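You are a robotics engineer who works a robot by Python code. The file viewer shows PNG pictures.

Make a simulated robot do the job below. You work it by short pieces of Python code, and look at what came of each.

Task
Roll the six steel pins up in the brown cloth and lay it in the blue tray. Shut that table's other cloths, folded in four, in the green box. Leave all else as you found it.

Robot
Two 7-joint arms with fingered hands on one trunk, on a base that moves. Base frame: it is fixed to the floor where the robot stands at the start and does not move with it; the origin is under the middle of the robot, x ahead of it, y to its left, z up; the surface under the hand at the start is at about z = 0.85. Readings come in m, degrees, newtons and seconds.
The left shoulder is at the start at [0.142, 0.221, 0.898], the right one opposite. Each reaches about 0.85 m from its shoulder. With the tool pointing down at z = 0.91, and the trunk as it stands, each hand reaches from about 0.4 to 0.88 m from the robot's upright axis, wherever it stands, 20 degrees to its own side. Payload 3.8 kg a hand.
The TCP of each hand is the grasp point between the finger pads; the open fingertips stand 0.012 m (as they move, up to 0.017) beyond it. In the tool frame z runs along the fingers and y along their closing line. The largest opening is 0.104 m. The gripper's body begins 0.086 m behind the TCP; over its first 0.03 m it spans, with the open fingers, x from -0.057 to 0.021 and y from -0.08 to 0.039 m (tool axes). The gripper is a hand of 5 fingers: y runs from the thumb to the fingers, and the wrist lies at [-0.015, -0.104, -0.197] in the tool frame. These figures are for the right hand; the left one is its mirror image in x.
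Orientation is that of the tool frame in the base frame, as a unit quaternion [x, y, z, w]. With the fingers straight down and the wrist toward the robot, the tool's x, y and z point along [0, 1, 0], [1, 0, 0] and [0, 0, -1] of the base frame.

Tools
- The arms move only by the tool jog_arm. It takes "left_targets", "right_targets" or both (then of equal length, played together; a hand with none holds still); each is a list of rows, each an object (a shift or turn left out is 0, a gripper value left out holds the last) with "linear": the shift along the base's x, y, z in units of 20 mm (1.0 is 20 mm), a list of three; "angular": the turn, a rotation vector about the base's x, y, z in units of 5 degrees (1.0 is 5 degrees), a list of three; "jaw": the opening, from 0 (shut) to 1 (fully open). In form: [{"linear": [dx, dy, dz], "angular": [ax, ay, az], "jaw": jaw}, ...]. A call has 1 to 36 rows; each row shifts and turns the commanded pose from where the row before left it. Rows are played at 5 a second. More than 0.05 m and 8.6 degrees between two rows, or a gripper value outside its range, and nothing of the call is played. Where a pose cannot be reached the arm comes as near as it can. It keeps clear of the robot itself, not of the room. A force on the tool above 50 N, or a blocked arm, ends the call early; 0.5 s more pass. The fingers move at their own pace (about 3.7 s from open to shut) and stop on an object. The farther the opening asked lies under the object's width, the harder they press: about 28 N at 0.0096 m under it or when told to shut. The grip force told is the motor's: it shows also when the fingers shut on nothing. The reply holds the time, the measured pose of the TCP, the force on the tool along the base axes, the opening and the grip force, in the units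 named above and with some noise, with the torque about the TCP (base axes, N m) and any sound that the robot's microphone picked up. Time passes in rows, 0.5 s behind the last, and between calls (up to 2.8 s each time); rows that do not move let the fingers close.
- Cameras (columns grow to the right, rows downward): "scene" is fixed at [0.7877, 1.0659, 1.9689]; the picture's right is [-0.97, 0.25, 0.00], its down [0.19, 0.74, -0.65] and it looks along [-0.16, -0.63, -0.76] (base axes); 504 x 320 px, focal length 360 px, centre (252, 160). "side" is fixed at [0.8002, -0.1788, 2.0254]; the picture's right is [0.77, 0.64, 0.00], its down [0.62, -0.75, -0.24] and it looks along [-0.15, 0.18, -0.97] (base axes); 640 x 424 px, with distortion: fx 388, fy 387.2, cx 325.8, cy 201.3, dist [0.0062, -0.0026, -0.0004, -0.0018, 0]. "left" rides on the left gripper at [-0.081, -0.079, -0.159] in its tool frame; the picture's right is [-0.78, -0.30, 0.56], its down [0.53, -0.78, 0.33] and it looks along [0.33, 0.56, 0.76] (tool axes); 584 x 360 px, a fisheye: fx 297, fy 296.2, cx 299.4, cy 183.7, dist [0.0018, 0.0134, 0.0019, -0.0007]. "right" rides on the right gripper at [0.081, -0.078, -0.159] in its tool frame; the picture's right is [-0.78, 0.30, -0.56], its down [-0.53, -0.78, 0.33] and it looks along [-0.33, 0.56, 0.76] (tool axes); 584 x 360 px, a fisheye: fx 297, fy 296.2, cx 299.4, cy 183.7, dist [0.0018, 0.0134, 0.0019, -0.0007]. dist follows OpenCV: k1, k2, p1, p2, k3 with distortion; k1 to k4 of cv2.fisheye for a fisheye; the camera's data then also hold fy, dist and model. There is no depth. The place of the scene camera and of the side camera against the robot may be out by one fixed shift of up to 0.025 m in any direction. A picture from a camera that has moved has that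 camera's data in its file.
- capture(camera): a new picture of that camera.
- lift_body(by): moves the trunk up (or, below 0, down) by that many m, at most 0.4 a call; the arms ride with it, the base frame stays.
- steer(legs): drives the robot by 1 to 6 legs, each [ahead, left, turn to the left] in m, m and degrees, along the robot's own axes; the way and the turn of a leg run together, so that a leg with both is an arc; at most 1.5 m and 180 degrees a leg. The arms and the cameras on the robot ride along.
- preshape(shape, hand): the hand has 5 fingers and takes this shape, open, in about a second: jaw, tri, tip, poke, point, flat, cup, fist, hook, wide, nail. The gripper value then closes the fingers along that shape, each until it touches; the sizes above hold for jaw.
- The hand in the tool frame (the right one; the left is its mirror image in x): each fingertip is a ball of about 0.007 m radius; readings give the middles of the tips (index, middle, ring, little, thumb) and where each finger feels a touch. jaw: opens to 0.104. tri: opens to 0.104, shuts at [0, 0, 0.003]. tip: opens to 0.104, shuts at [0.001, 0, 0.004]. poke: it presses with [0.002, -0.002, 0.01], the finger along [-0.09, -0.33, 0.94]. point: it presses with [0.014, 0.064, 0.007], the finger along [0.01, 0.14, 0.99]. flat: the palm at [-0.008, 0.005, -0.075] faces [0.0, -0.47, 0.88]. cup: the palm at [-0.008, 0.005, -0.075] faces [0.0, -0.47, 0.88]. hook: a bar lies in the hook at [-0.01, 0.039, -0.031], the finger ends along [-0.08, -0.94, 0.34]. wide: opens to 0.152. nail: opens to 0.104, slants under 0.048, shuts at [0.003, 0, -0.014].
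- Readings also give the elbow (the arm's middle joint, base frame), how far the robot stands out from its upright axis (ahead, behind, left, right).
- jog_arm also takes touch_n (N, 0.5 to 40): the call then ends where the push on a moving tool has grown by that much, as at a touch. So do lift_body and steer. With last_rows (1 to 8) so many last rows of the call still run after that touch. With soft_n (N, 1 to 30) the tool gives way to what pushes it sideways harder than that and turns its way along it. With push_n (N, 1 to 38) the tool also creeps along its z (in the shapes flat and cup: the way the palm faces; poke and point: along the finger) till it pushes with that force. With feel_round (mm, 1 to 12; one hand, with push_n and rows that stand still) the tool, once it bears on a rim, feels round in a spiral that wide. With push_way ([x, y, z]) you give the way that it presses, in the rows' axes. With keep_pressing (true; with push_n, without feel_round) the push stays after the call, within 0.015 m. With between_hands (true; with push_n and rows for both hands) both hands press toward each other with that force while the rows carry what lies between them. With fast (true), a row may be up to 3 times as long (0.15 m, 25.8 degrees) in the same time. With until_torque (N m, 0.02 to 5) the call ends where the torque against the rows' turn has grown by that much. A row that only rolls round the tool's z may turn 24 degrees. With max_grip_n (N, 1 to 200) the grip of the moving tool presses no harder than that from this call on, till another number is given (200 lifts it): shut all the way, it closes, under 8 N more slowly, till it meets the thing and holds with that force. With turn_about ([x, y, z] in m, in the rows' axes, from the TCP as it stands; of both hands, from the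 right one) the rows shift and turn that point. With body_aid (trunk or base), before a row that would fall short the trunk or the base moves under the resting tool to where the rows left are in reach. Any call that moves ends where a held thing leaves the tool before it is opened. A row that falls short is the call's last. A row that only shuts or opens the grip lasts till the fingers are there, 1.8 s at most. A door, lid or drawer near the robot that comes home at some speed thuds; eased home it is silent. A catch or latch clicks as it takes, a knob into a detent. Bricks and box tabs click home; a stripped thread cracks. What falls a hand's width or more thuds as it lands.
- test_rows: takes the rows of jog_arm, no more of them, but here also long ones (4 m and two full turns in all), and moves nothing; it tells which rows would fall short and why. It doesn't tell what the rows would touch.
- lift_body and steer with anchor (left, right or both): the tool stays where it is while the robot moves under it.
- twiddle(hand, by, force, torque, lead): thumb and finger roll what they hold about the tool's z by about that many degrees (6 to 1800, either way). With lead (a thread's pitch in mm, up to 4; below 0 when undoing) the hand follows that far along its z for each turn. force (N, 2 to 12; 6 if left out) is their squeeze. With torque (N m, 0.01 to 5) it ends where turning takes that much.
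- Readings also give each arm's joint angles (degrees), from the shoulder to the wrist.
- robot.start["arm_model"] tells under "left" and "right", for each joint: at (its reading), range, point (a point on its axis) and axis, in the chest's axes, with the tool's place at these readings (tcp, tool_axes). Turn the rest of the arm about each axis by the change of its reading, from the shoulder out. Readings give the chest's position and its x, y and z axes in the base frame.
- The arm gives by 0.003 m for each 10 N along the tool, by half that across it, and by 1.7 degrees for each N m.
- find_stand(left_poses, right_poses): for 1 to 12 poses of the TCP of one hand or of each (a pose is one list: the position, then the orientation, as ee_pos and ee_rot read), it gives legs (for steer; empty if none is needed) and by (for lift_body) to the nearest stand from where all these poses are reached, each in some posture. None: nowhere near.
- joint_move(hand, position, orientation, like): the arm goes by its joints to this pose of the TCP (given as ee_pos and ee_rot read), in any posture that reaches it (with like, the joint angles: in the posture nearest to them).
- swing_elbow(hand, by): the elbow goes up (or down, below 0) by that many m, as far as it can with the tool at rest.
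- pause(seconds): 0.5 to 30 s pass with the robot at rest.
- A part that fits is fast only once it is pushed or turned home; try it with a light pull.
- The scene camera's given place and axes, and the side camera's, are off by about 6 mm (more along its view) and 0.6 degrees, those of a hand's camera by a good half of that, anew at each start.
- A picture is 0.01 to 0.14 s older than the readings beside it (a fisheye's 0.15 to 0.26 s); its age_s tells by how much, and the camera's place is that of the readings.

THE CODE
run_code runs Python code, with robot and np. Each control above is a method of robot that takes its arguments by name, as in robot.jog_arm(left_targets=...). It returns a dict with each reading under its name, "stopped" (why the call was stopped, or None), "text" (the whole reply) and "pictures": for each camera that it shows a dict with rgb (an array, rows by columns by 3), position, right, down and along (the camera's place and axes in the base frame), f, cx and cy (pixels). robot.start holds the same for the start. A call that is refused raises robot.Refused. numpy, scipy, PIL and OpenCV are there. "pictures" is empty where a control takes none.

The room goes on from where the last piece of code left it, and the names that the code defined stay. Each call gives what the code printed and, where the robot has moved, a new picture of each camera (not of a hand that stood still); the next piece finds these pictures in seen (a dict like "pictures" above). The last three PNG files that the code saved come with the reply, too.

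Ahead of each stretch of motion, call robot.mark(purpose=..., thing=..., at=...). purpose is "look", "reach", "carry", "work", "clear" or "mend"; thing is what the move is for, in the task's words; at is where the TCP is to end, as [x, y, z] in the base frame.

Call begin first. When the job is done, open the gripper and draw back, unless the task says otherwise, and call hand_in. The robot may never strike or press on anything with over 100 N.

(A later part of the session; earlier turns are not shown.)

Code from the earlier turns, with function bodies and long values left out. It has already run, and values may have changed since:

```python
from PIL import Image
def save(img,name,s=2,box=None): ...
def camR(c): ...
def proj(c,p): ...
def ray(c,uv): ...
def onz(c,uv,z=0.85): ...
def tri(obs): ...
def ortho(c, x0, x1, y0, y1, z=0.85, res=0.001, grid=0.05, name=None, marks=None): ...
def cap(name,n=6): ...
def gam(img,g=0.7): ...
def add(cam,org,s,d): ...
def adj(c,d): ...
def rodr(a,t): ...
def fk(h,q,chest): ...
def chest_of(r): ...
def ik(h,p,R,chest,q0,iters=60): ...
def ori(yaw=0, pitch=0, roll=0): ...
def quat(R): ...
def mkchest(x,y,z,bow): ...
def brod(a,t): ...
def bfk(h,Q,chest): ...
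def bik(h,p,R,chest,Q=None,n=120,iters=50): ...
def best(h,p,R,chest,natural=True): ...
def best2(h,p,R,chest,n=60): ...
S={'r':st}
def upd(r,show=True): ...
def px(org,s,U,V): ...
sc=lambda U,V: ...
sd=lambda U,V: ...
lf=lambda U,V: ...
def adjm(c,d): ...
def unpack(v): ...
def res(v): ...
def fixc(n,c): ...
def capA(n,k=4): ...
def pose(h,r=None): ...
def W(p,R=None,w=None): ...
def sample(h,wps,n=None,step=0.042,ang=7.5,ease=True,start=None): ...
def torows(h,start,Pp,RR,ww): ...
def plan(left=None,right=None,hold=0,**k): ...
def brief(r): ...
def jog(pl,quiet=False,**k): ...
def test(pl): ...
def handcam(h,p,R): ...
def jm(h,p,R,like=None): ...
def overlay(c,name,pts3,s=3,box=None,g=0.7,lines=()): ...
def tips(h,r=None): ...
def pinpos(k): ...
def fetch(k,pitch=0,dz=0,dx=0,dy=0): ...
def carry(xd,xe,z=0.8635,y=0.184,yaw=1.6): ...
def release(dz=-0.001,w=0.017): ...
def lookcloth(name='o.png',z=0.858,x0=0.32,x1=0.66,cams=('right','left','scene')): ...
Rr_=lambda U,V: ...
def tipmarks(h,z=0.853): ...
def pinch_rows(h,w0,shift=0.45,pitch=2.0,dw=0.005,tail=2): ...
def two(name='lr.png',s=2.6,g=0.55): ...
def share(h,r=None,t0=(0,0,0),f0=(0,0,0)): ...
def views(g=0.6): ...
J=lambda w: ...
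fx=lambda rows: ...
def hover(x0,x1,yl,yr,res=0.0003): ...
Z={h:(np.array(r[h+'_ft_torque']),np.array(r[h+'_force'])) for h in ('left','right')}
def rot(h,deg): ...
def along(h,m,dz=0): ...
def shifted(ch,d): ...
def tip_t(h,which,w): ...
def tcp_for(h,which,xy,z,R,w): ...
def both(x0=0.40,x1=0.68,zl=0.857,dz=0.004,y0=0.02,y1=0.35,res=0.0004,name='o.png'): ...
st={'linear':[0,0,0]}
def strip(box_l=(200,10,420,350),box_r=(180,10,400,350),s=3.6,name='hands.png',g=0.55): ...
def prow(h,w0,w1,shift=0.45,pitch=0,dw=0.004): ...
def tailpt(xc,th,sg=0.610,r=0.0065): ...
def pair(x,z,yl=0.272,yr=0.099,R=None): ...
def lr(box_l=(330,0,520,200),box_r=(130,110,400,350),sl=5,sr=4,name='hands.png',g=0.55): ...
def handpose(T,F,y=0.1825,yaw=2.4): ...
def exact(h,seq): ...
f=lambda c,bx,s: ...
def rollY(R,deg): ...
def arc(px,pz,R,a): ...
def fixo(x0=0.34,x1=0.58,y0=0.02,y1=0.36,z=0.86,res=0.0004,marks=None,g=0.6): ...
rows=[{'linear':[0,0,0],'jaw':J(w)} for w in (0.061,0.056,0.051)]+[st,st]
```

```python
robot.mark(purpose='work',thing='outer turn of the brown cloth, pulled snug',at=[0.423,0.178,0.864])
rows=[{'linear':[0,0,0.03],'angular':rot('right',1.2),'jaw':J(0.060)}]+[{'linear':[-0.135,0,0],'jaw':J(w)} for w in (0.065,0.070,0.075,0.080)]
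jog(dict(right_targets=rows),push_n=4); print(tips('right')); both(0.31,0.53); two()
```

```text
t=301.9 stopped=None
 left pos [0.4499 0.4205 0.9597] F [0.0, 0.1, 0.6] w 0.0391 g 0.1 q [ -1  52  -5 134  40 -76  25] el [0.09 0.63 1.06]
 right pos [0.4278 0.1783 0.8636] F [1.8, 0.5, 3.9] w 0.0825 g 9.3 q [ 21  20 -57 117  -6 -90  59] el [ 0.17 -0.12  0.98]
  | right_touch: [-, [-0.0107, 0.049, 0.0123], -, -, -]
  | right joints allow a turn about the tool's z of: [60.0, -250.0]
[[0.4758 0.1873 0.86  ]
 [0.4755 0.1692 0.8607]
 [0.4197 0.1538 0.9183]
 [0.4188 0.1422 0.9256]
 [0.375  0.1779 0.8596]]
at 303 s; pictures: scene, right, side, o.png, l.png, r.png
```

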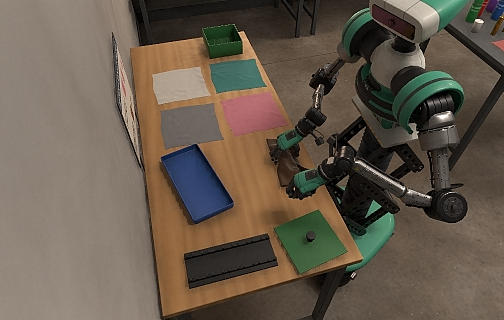

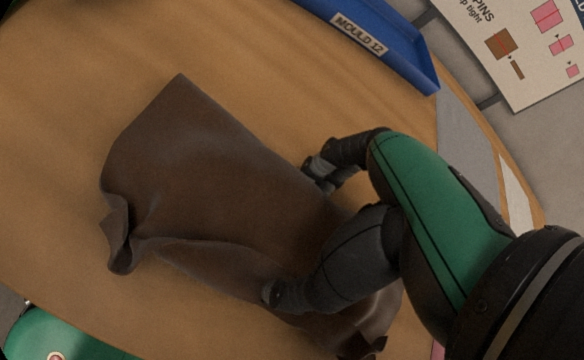

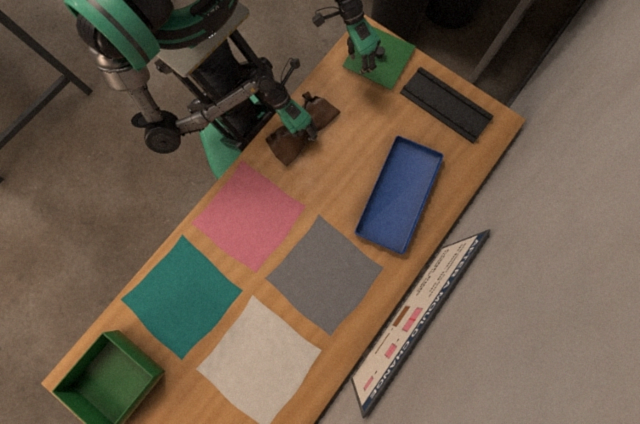

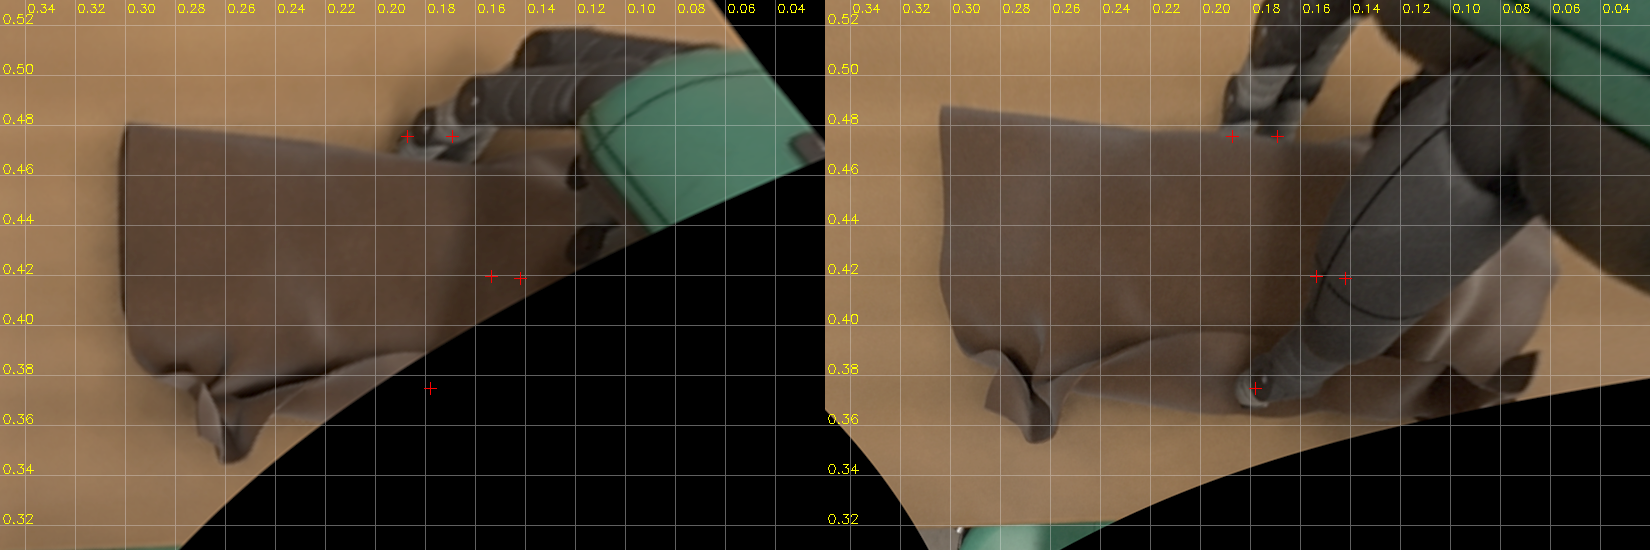

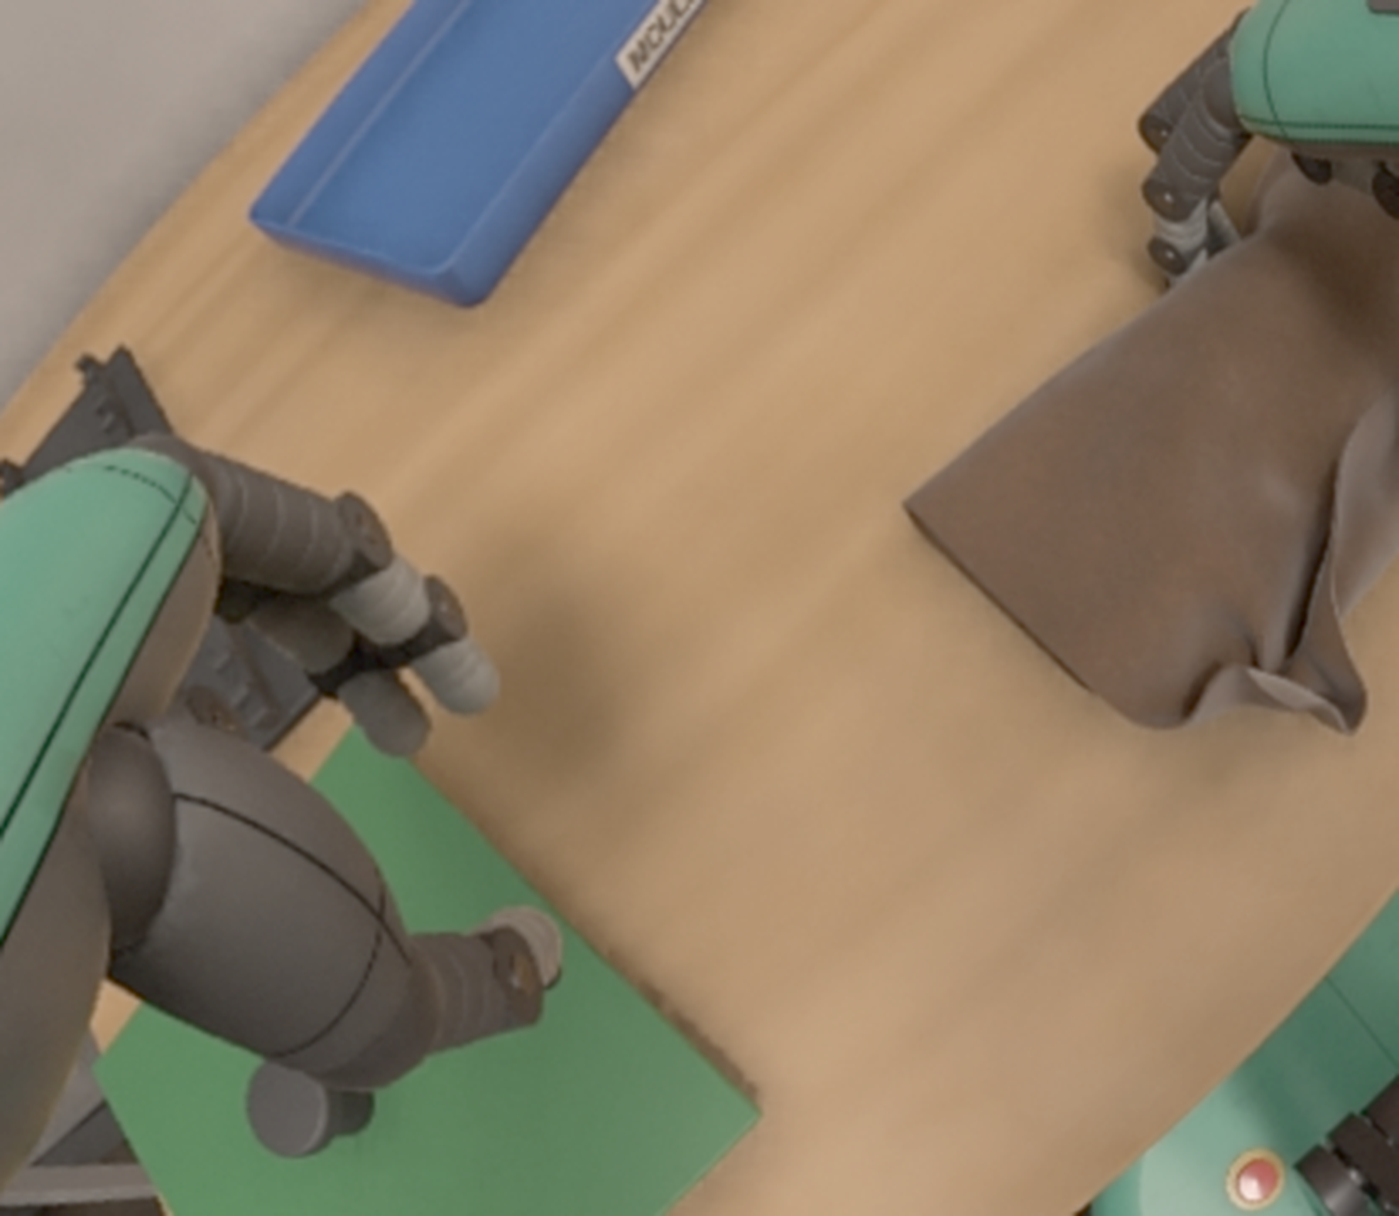

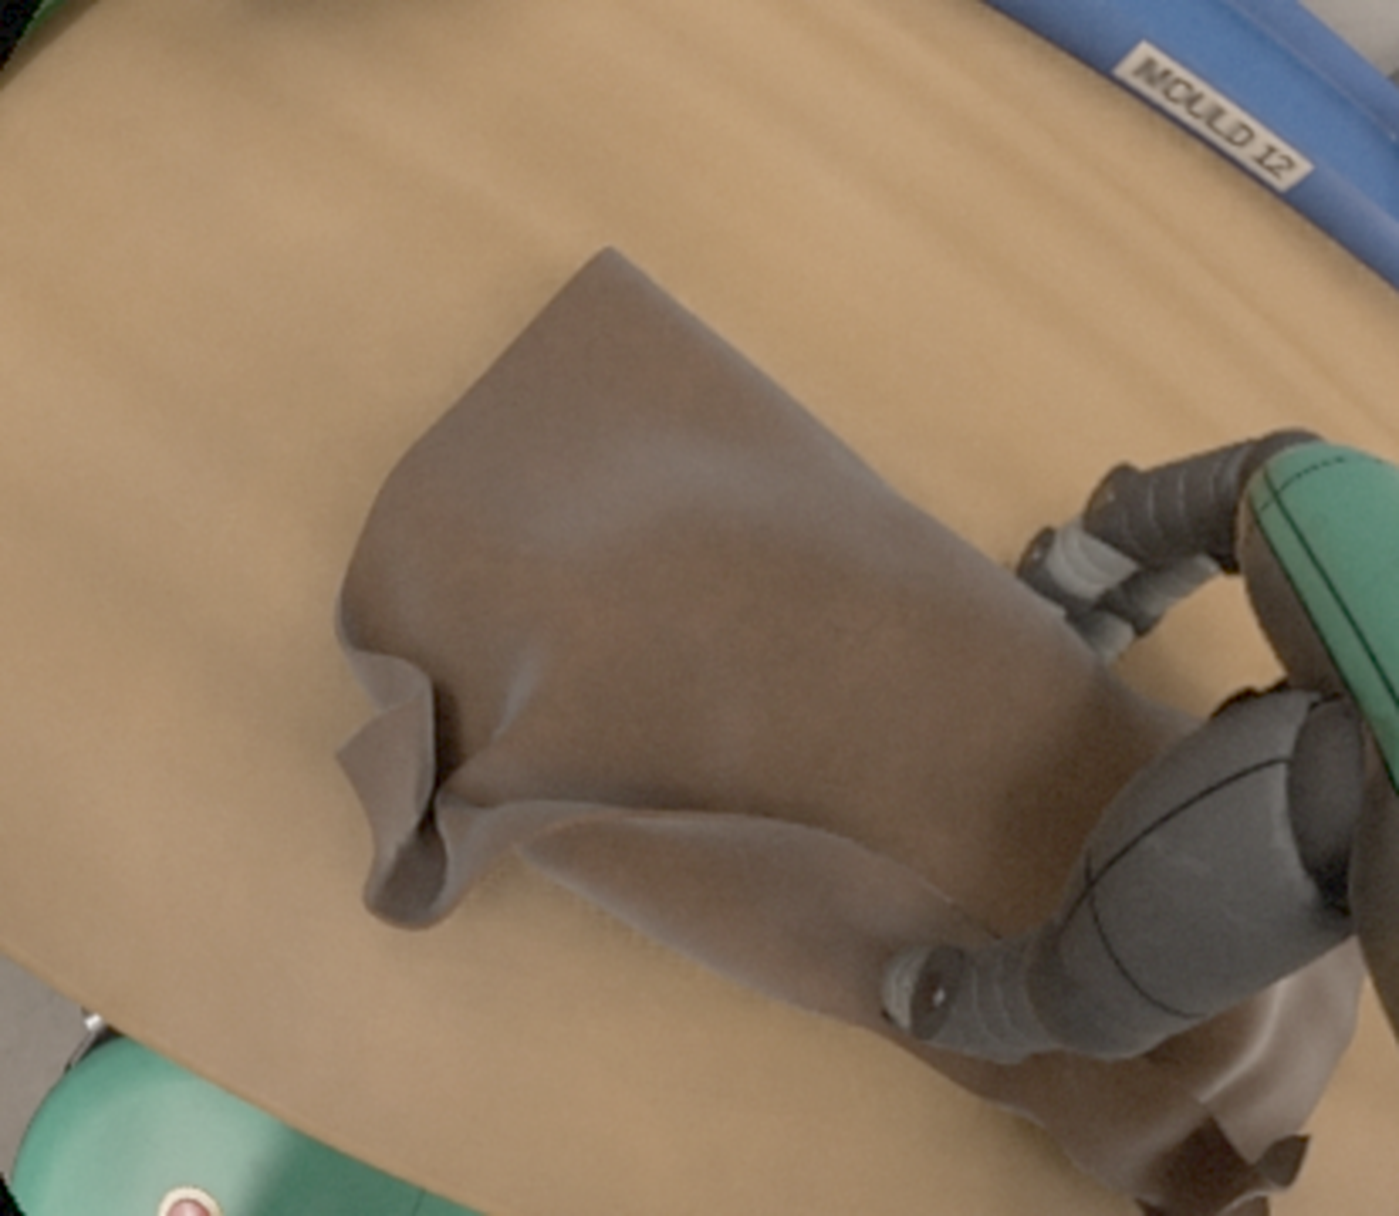

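```python
robot.mark(purpose='mend',thing='roll shifted away from the table edge',at=[0.53,0.178,0.868])
ws=(0.076,0.071,0.066,0.061,0.056,0.050,0.044)
rows=[{'linear':[0.125 if w>0.054 else 0,0,0],'jaw':J(w)} for w in ws]+[st]
rows[0]['angular']=rot('right',-1.0)
jog(dict(right_targets=rows),push_n=7,max_grip_n=24); print(tips('right'))
jog(dict(right_targets=[{'linear':[0,0,0.12]}]*5+[st]*3)); print(tips('right')); print(np.array(S['r']['right_ft_torque'])-Z['right'][0]); two()
```

```text
t=305.0 stopped=None
 left pos [0.4494 0.4204 0.96  ] F [0.1, -0.2, 0.5] w 0.0391 g 0.0 q [ -1  52  -5 134  40 -76  25] el [0.09 0.63 1.06]
 right pos [0.439  0.1783 0.8645] F [-1.8, -0.3, 7.5] w 0.0528 g 23.7 q [ 22  20 -56 115  -4 -89  58] el [ 0.18 -0.12  0.98]
  | left_mean force: [0.03, -0.04, 0.59]
  | right_mean force: [-2.74, 0.15, 7.31]
  | right_touch: [-, [-0.0083, 0.0281, 0.0045], -, -, -]
  | right joints allow a turn about the tool's z of: [60.0, -240.0]
[[0.4729 0.1875 0.8605]
 [0.473  0.1706 0.8619]
 [0.434  0.154  0.9292]
 [0.4324 0.1417 0.9349]
 [0.3995 0.1785 0.8619]]
t=307.1 stopped=None
 left pos [0.4496 0.4205 0.9599] F [-0.1, 0.1, 0.7] w 0.0391 g 0.0 q [ -1  52  -5 134  40 -76  25] el [0.09 0.63 1.06]
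 right pos [0.4401 0.1784 0.8762] F [0.0, 0.2, 5.4] w 0.0398 g 0.5 q [ 23  19 -55 116  -4 -91  57] el [ 0.18 -0.11  0.99]
  | left_mean force: [-0.04, -0.09, 0.58]
  | right_mean force: [-0.59, 0.04, 5.11]
  | right joints allow a turn about the tool's z of: [50.0, -240.0]
[[0.4667 0.1867 0.8713]
 [0.4683 0.1704 0.8726]
 [0.4344 0.154  0.9372]
 [0.432  0.1421 0.9438]
 [0.4123 0.1791 0.8733]]
[ 0.02 -0.02  0.  ]
at 307 s; pictures: scene, right, side, l.png, r.png
```

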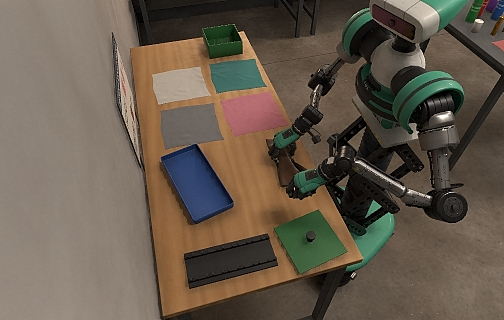

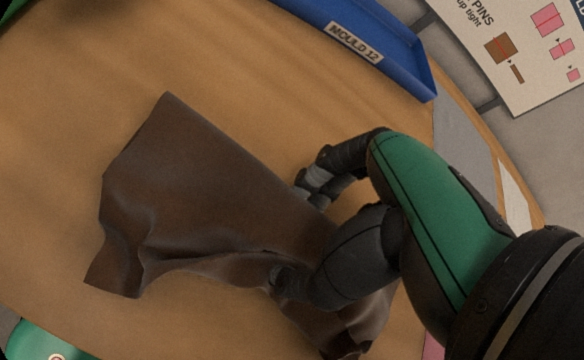

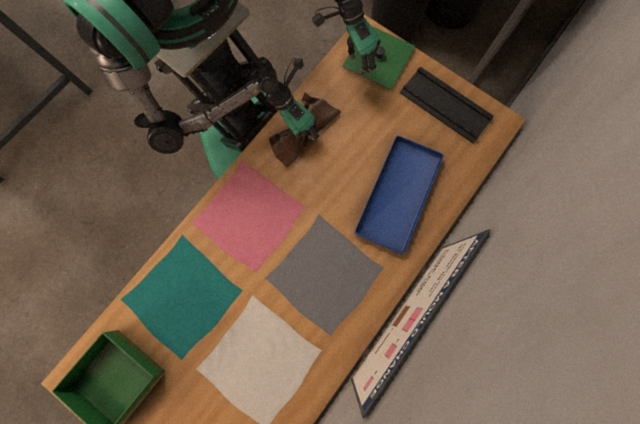

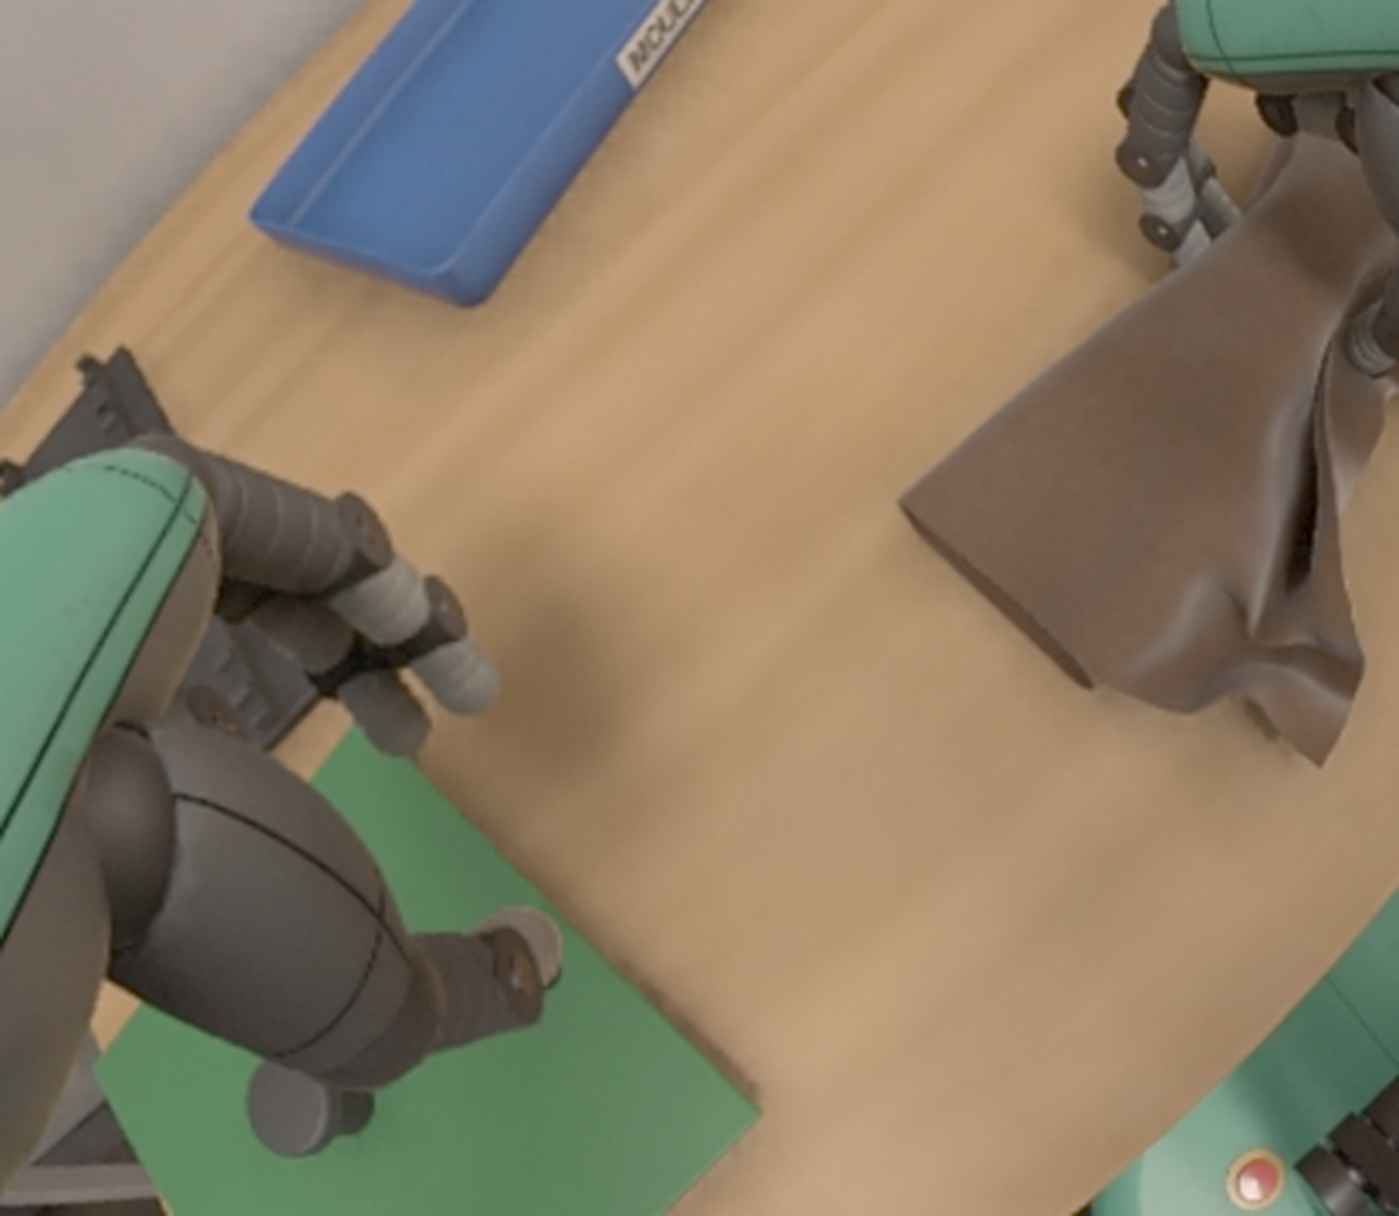

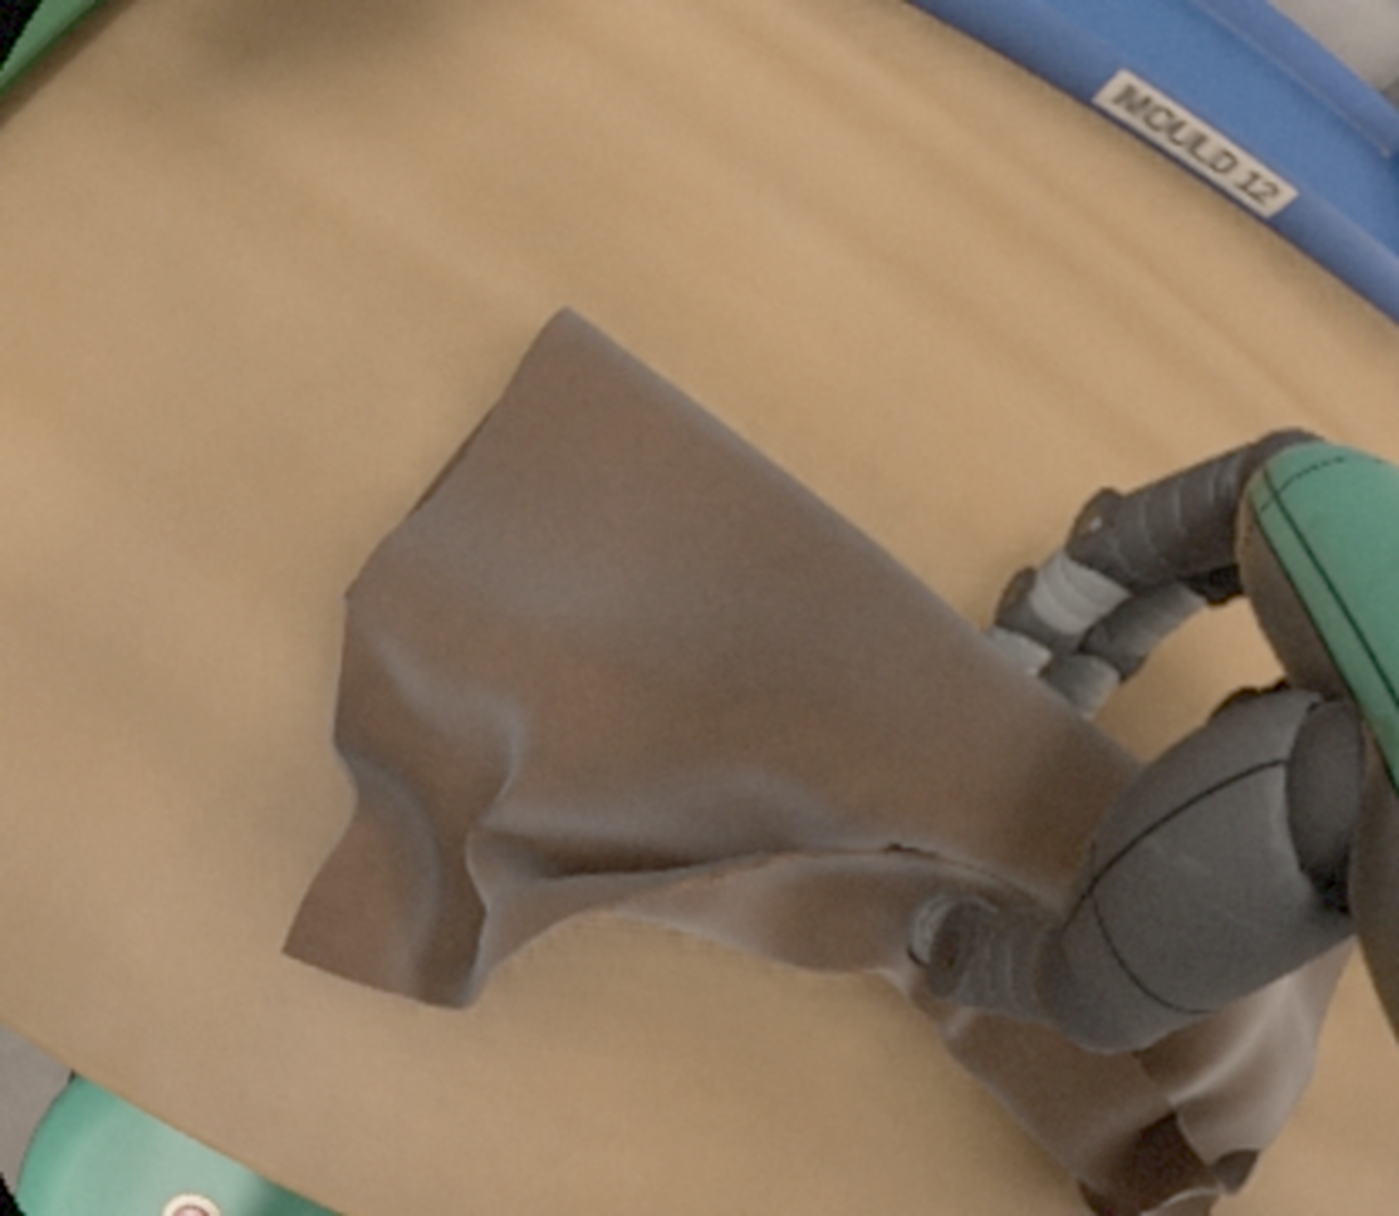

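```python
robot.mark(purpose='reach',thing='ends of the rolled brown cloth',at=[0.44,0.07,0.863])
pl=plan(right=[W([0.440,0.178,0.895]),W([0.440,0.15,0.925],None,0.05),W([0.438,0.070,0.925],ori(0,0),0.085)],
        left=[W([0.448,0.40,0.955],None,0.045),W([0.445,0.35,0.94],ori(-5),0.06),W([0.440,0.288,0.922],ori(0,0),0.085)],step=0.014)
print(len(pl['left_targets']))
r=robot.test_rows(**pl); print(r['text'])
```

```text
12
every row is in reach
left fingertips at the last pose, as now bent (base frame): [[0.467, 0.279, 0.918], [0.467, 0.297, 0.918], [0.433, 0.313, 0.978], [0.431, 0.324, 0.984], [0.413, 0.288, 0.919]]
right fingertips at the last pose, as now bent (base frame): [[0.465, 0.077, 0.918], [0.466, 0.061, 0.919], [0.432, 0.045, 0.984], [0.431, 0.034, 0.99], [0.41, 0.07, 0.92]]
at 307 s; pictures: scene, side
```

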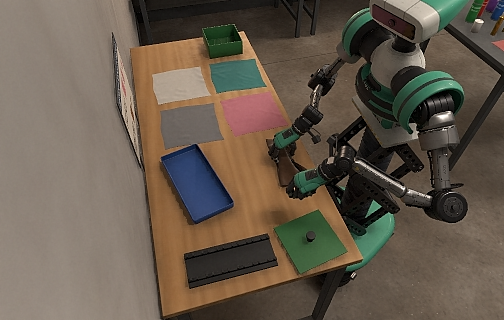

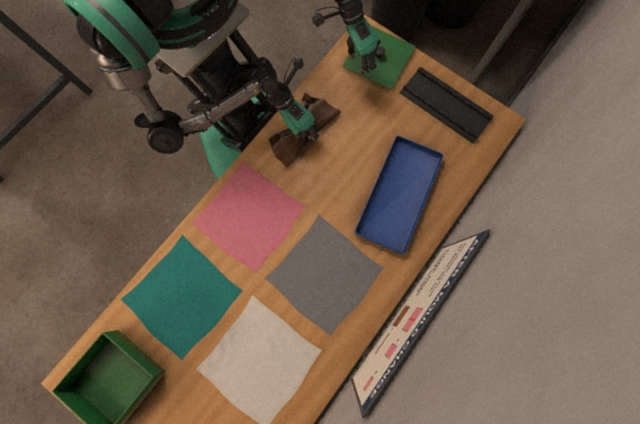

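```python
jog(pl); both(0.32,0.54); fixo(0.32,0.54); cl=capA('left',4); cr=capA('right',4)
Image.fromarray(np.hstack([np.array(Image.fromarray(gam(cl['rgb'],0.55)).crop((230,40,584,360)).resize((885,800),Image.BICUBIC)),np.array(Image.fromarray(gam(cr['rgb'],0.55)).crop((0,40,354,360)).resize((885,800),Image.BICUBIC))])).save('hands.png')
```

```text
t=310.1 stopped=None
 left pos [0.4402 0.2879 0.9221] F [0.1, -0.1, 0.2] w 0.0844 g 0.0 q [ 13  30 -36 131   6 -92  45] el [0.14 0.54 0.99]
 right pos [0.438  0.0696 0.9231] F [0.2, 0.2, 0.2] w 0.0841 g 0.0 q [ 17  36 -40 132  10 -91  51] el [ 0.15 -0.2   1.01]
  | left joints allow a turn about the tool's z of: [240.0, -60.0]
  | right joints allow a turn about the tool's z of: [60.0, -240.0]
at 310 s; pictures: scene, right, left, side, o.png, fo.png, hands.png
```

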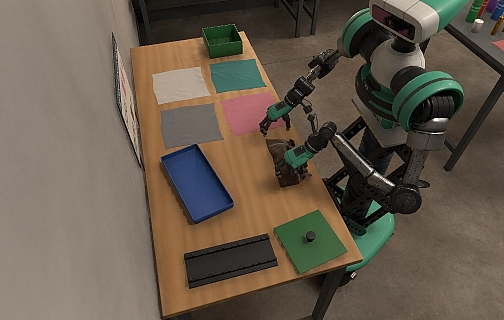

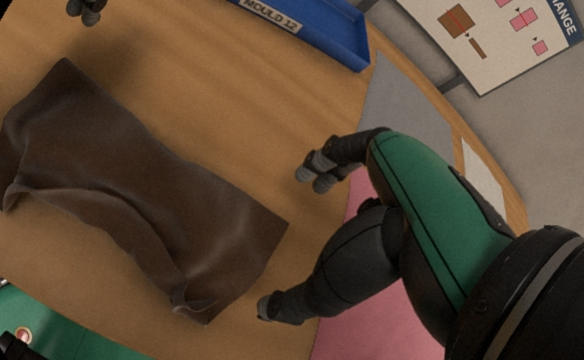

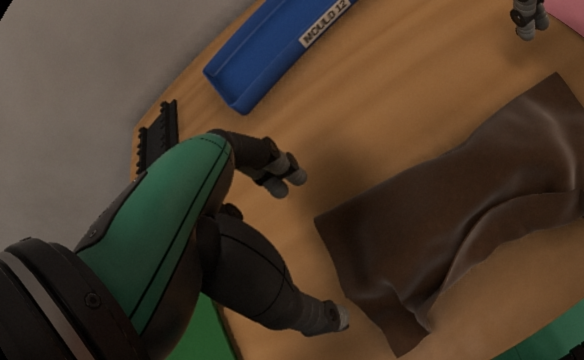

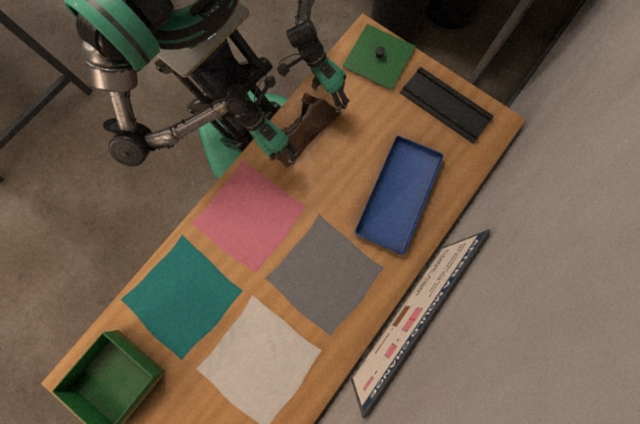

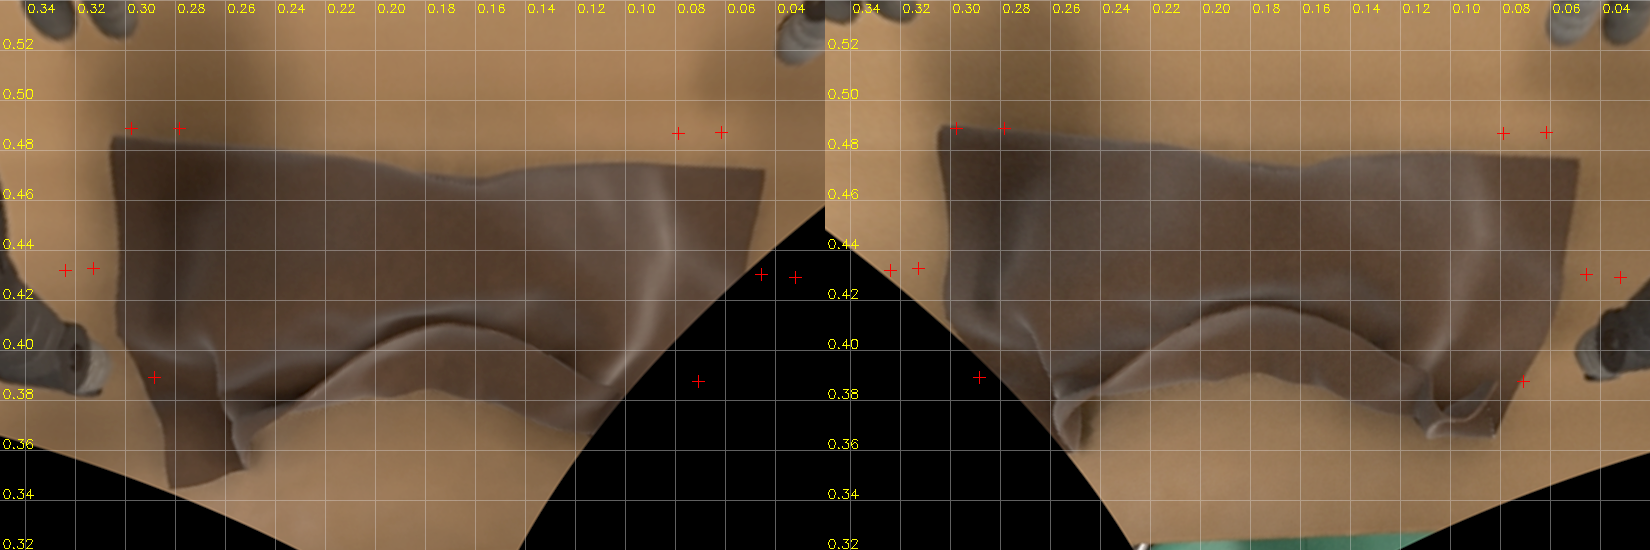

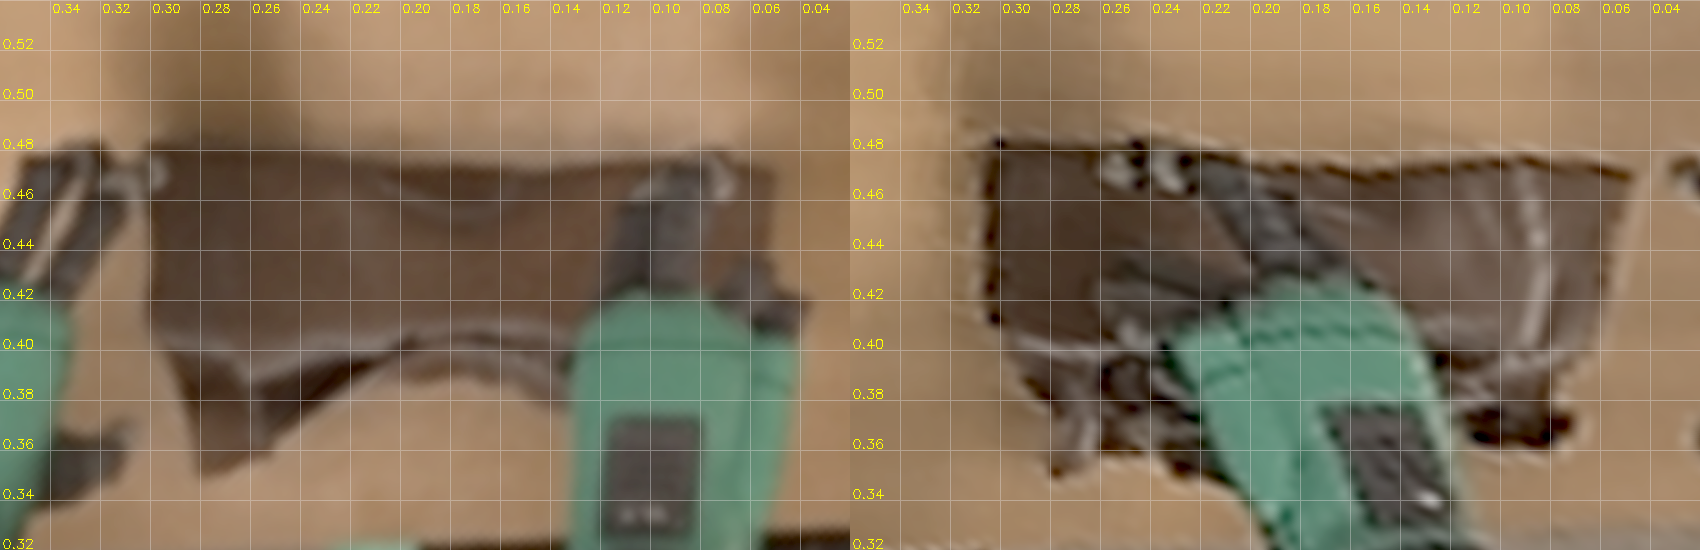

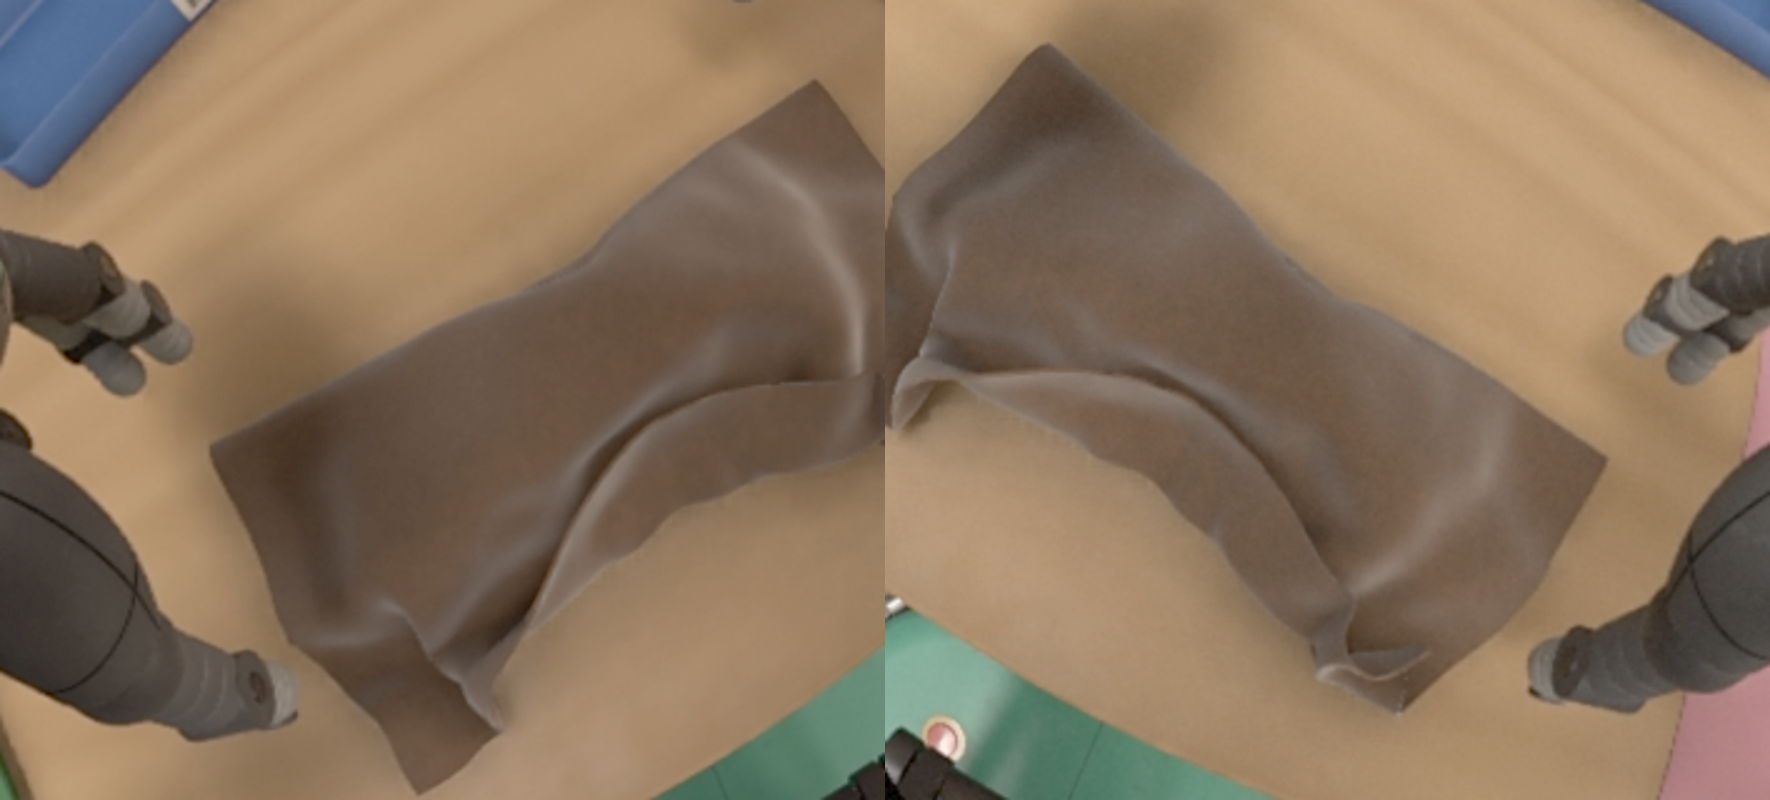

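```python
for h in ('left','right'): Z[h]=(np.array(S['r'][h+'_ft_torque']),np.array(S['r'][h+'_force']))
pl=plan(left=[W([0.445,0.284,0.885],ori(0,-0.3)),W([0.445,0.284,0.863],ori(0,-0.3))],right=[W([0.443,0.067,0.887],ori(0,-0.3)),W([0.443,0.067,0.8655],ori(0,-0.3))],step=0.012)
jog(pl)
jog(dict(left_targets=[st]*3,right_targets=[st]*3),push_n=7)
for h in ('left','right'): share(h,t0=Z[h][0],f0=Z[h][1]); print(tips(h)[[0,1,4]])
def hv(bl=(230,40,584,360),br=(0,40,354,360),s=2.5):
    cl=capA('left',4); cr=capA('right',4)
    f=lambda c,b: np.array(Image.fromarray(gam(c['rgb'],0.55)).crop(b).resize((int((b[2]-b[0])*s),int((b[3]-b[1])*s)),Image.BICUBIC))
    Image.fromarray(np.hstack([f(cl,bl),f(cr,br)])).save('hands.png'); return cl,cr
hv();
```

```text
t=311.8 stopped=None
 left pos [0.4452 0.2835 0.8633] F [0.5, -0.2, 0.7] w 0.0844 g 0.1 q [  9  30 -38 124   2 -82  47] el [0.12 0.53 0.99]
 right pos [0.443  0.0669 0.8651] F [0.4, 0.4, 0.4] w 0.0841 g 0.2 q [ 13  36 -42 125   6 -81  52] el [ 0.13 -0.2   1.01]
  | left joints allow a turn about the tool's z of: [240.0, -70.0]
  | right joints allow a turn about the tool's z of: [80.0, -240.0]
t=313.0 stopped=None
 left pos [0.4451 0.2832 0.8609] F [0.0, 0.1, 6.5] w 0.0841 g 0.0 q [  9  30 -38 124   1 -81  48] el [0.12 0.53 0.99]
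 right pos [0.4431 0.067  0.8641] F [-0.1, -0.5, 7.1] w 0.0844 g 0.0 q [ 13  36 -42 125   5 -81  52] el [ 0.13 -0.2   1.01]
  | left_mean force: [0.13, -0.09, 4.67]
  | left_touch: [-, [0.0127, 0.0503, 0.0113], -, -, -]
  | right_mean force: [0.05, -0.19, 5.44]
  | right_touch: [-, [-0.0089, 0.0511, 0.0117], -, -, -]
  | left joints allow a turn about the tool's z of: [240.0, -70.0]
  | right joints allow a turn about the tool's z of: [80.0, -240.0]
left F [0.  0.  4.5] centre of push x 0.0075 y 0.0319 thumb share 0.17 tips z [ 0.0048  0.0033 -0.0563  0.0029] y [ 0.0487  0.0501 -0.0509]
[[0.4939 0.274  0.8564]
 [0.4952 0.2922 0.8579]
 [0.3942 0.2834 0.8577]]
right F [-0.2 -0.4  5.2] centre of push x -0.0049 y 0.0439 thumb share 0.05 tips z [ 0.0041  0.0024 -0.0564  0.0029] y [ 0.0488  0.049  -0.0513]
[[0.4918 0.0765 0.86  ]
 [0.4921 0.0586 0.8617]
 [0.3918 0.0673 0.8612]]
at 313 s; pictures: scene, right, left, side, hands.png
```

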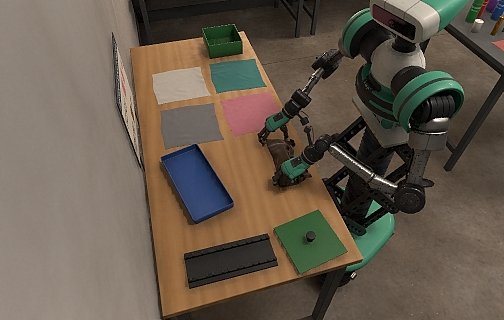

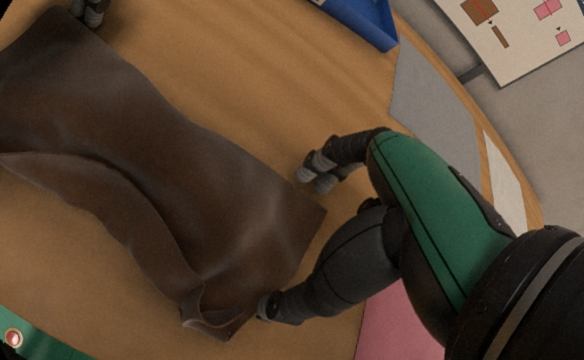

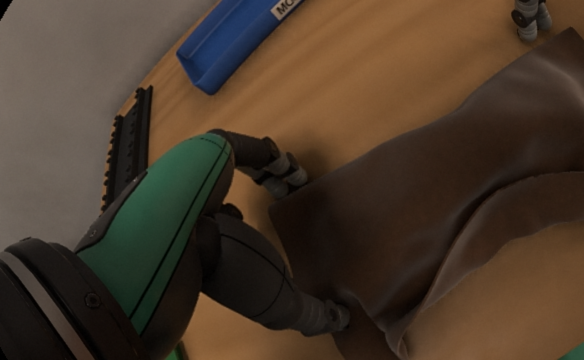

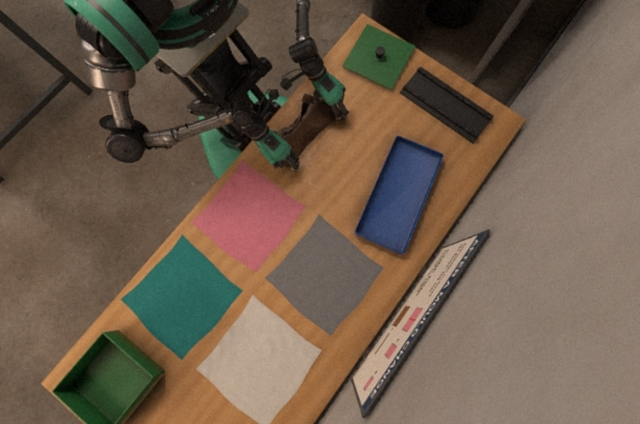

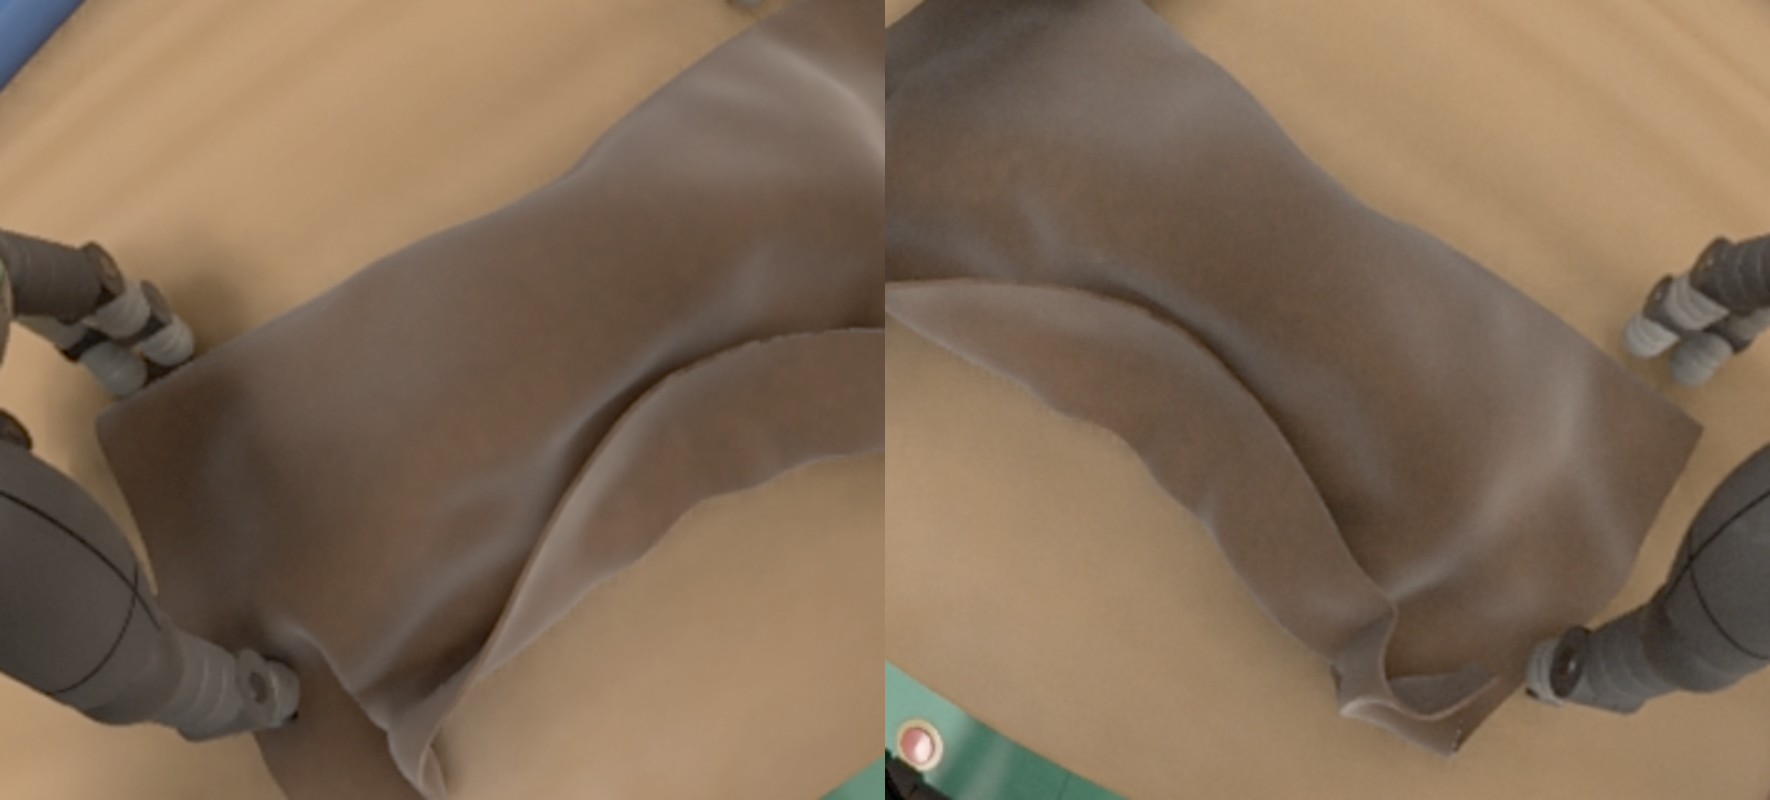

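```python
robot.mark(purpose='work',thing='ends of the rolled brown cloth',at=[0.443,0.072,0.863])
ws=np.arange(0.079,0.043,-0.005)
L=[{'linear':[0,0,0],'jaw':J(w)} for w in ws]; Rr=[{'linear':[0,0.08 if i<3 else 0,0],'jaw':J(w)} for i,w in enumerate(ws)]
L[0]['angular']=rot('left',0.6); Rr[0]['angular']=rot('right',0.8)
jog(dict(left_targets=L,right_targets=Rr),push_n=7,max_grip_n=28)
for h in ('left','right'): share(h,t0=Z[h][0],f0=Z[h][1]); print(tips(h)[[0,1,4]])
hv();
```

```text
t=316.1 stopped=stopped in row 6 (right hand): the held thing left the tool; the commanded pose is now the measured one
 left pos [0.4449 0.283  0.8612] F [0.0, -0.2, 2.7] w 0.0536 g 0.1 q [  9  30 -38 124   1 -82  47] el [0.12 0.53 0.99]
 right pos [0.4443 0.0718 0.8644] F [0.8, 0.2, 2.2] w 0.0516 g 0.1 q [ 13  36 -43 125   4 -80  52] el [ 0.13 -0.2   1.01]
  | left_mean force: [0.39, 0.0, 6.04]
  | left_touch: [-, [0.0135, 0.0326, 0.0114], -, -, -]
  | right_mean force: [-0.05, 0.19, 5.45]
  | right_touch: [-, -, -, -, [0.0039, -0.0383, 0.0116]]
  | left joints allow a turn about the tool's z of: [240.0, -70.0]
  | right joints allow a turn about the tool's z of: [80.0, -240.0]
  | stopped in row 6 (right hand): the held thing left the tool; the commanded pose is now the measured one
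left F [0.3 0.1 5.8] centre of push x 0.0246 y -0.0154 thumb share 0.70 tips z [ 0.0039  0.0029 -0.0563  0.0028] y [ 0.0343  0.034  -0.0363]
[[0.4792 0.2738 0.8574]
 [0.4789 0.2918 0.8583]
 [0.4086 0.2835 0.8584]]
right F [-0.2 -0.   5.2] centre of push x 0.0102 y -0.0235 thumb share 0.85 tips z [ 0.0032  0.0039 -0.0564  0.0028] y [ 0.0335  0.0337 -0.0335]
[[0.4778 0.0815 0.8617]
 [0.4781 0.0628 0.861 ]
 [0.4108 0.0711 0.8611]]
at 316 s; pictures: scene, right, left, side, hands.png
```

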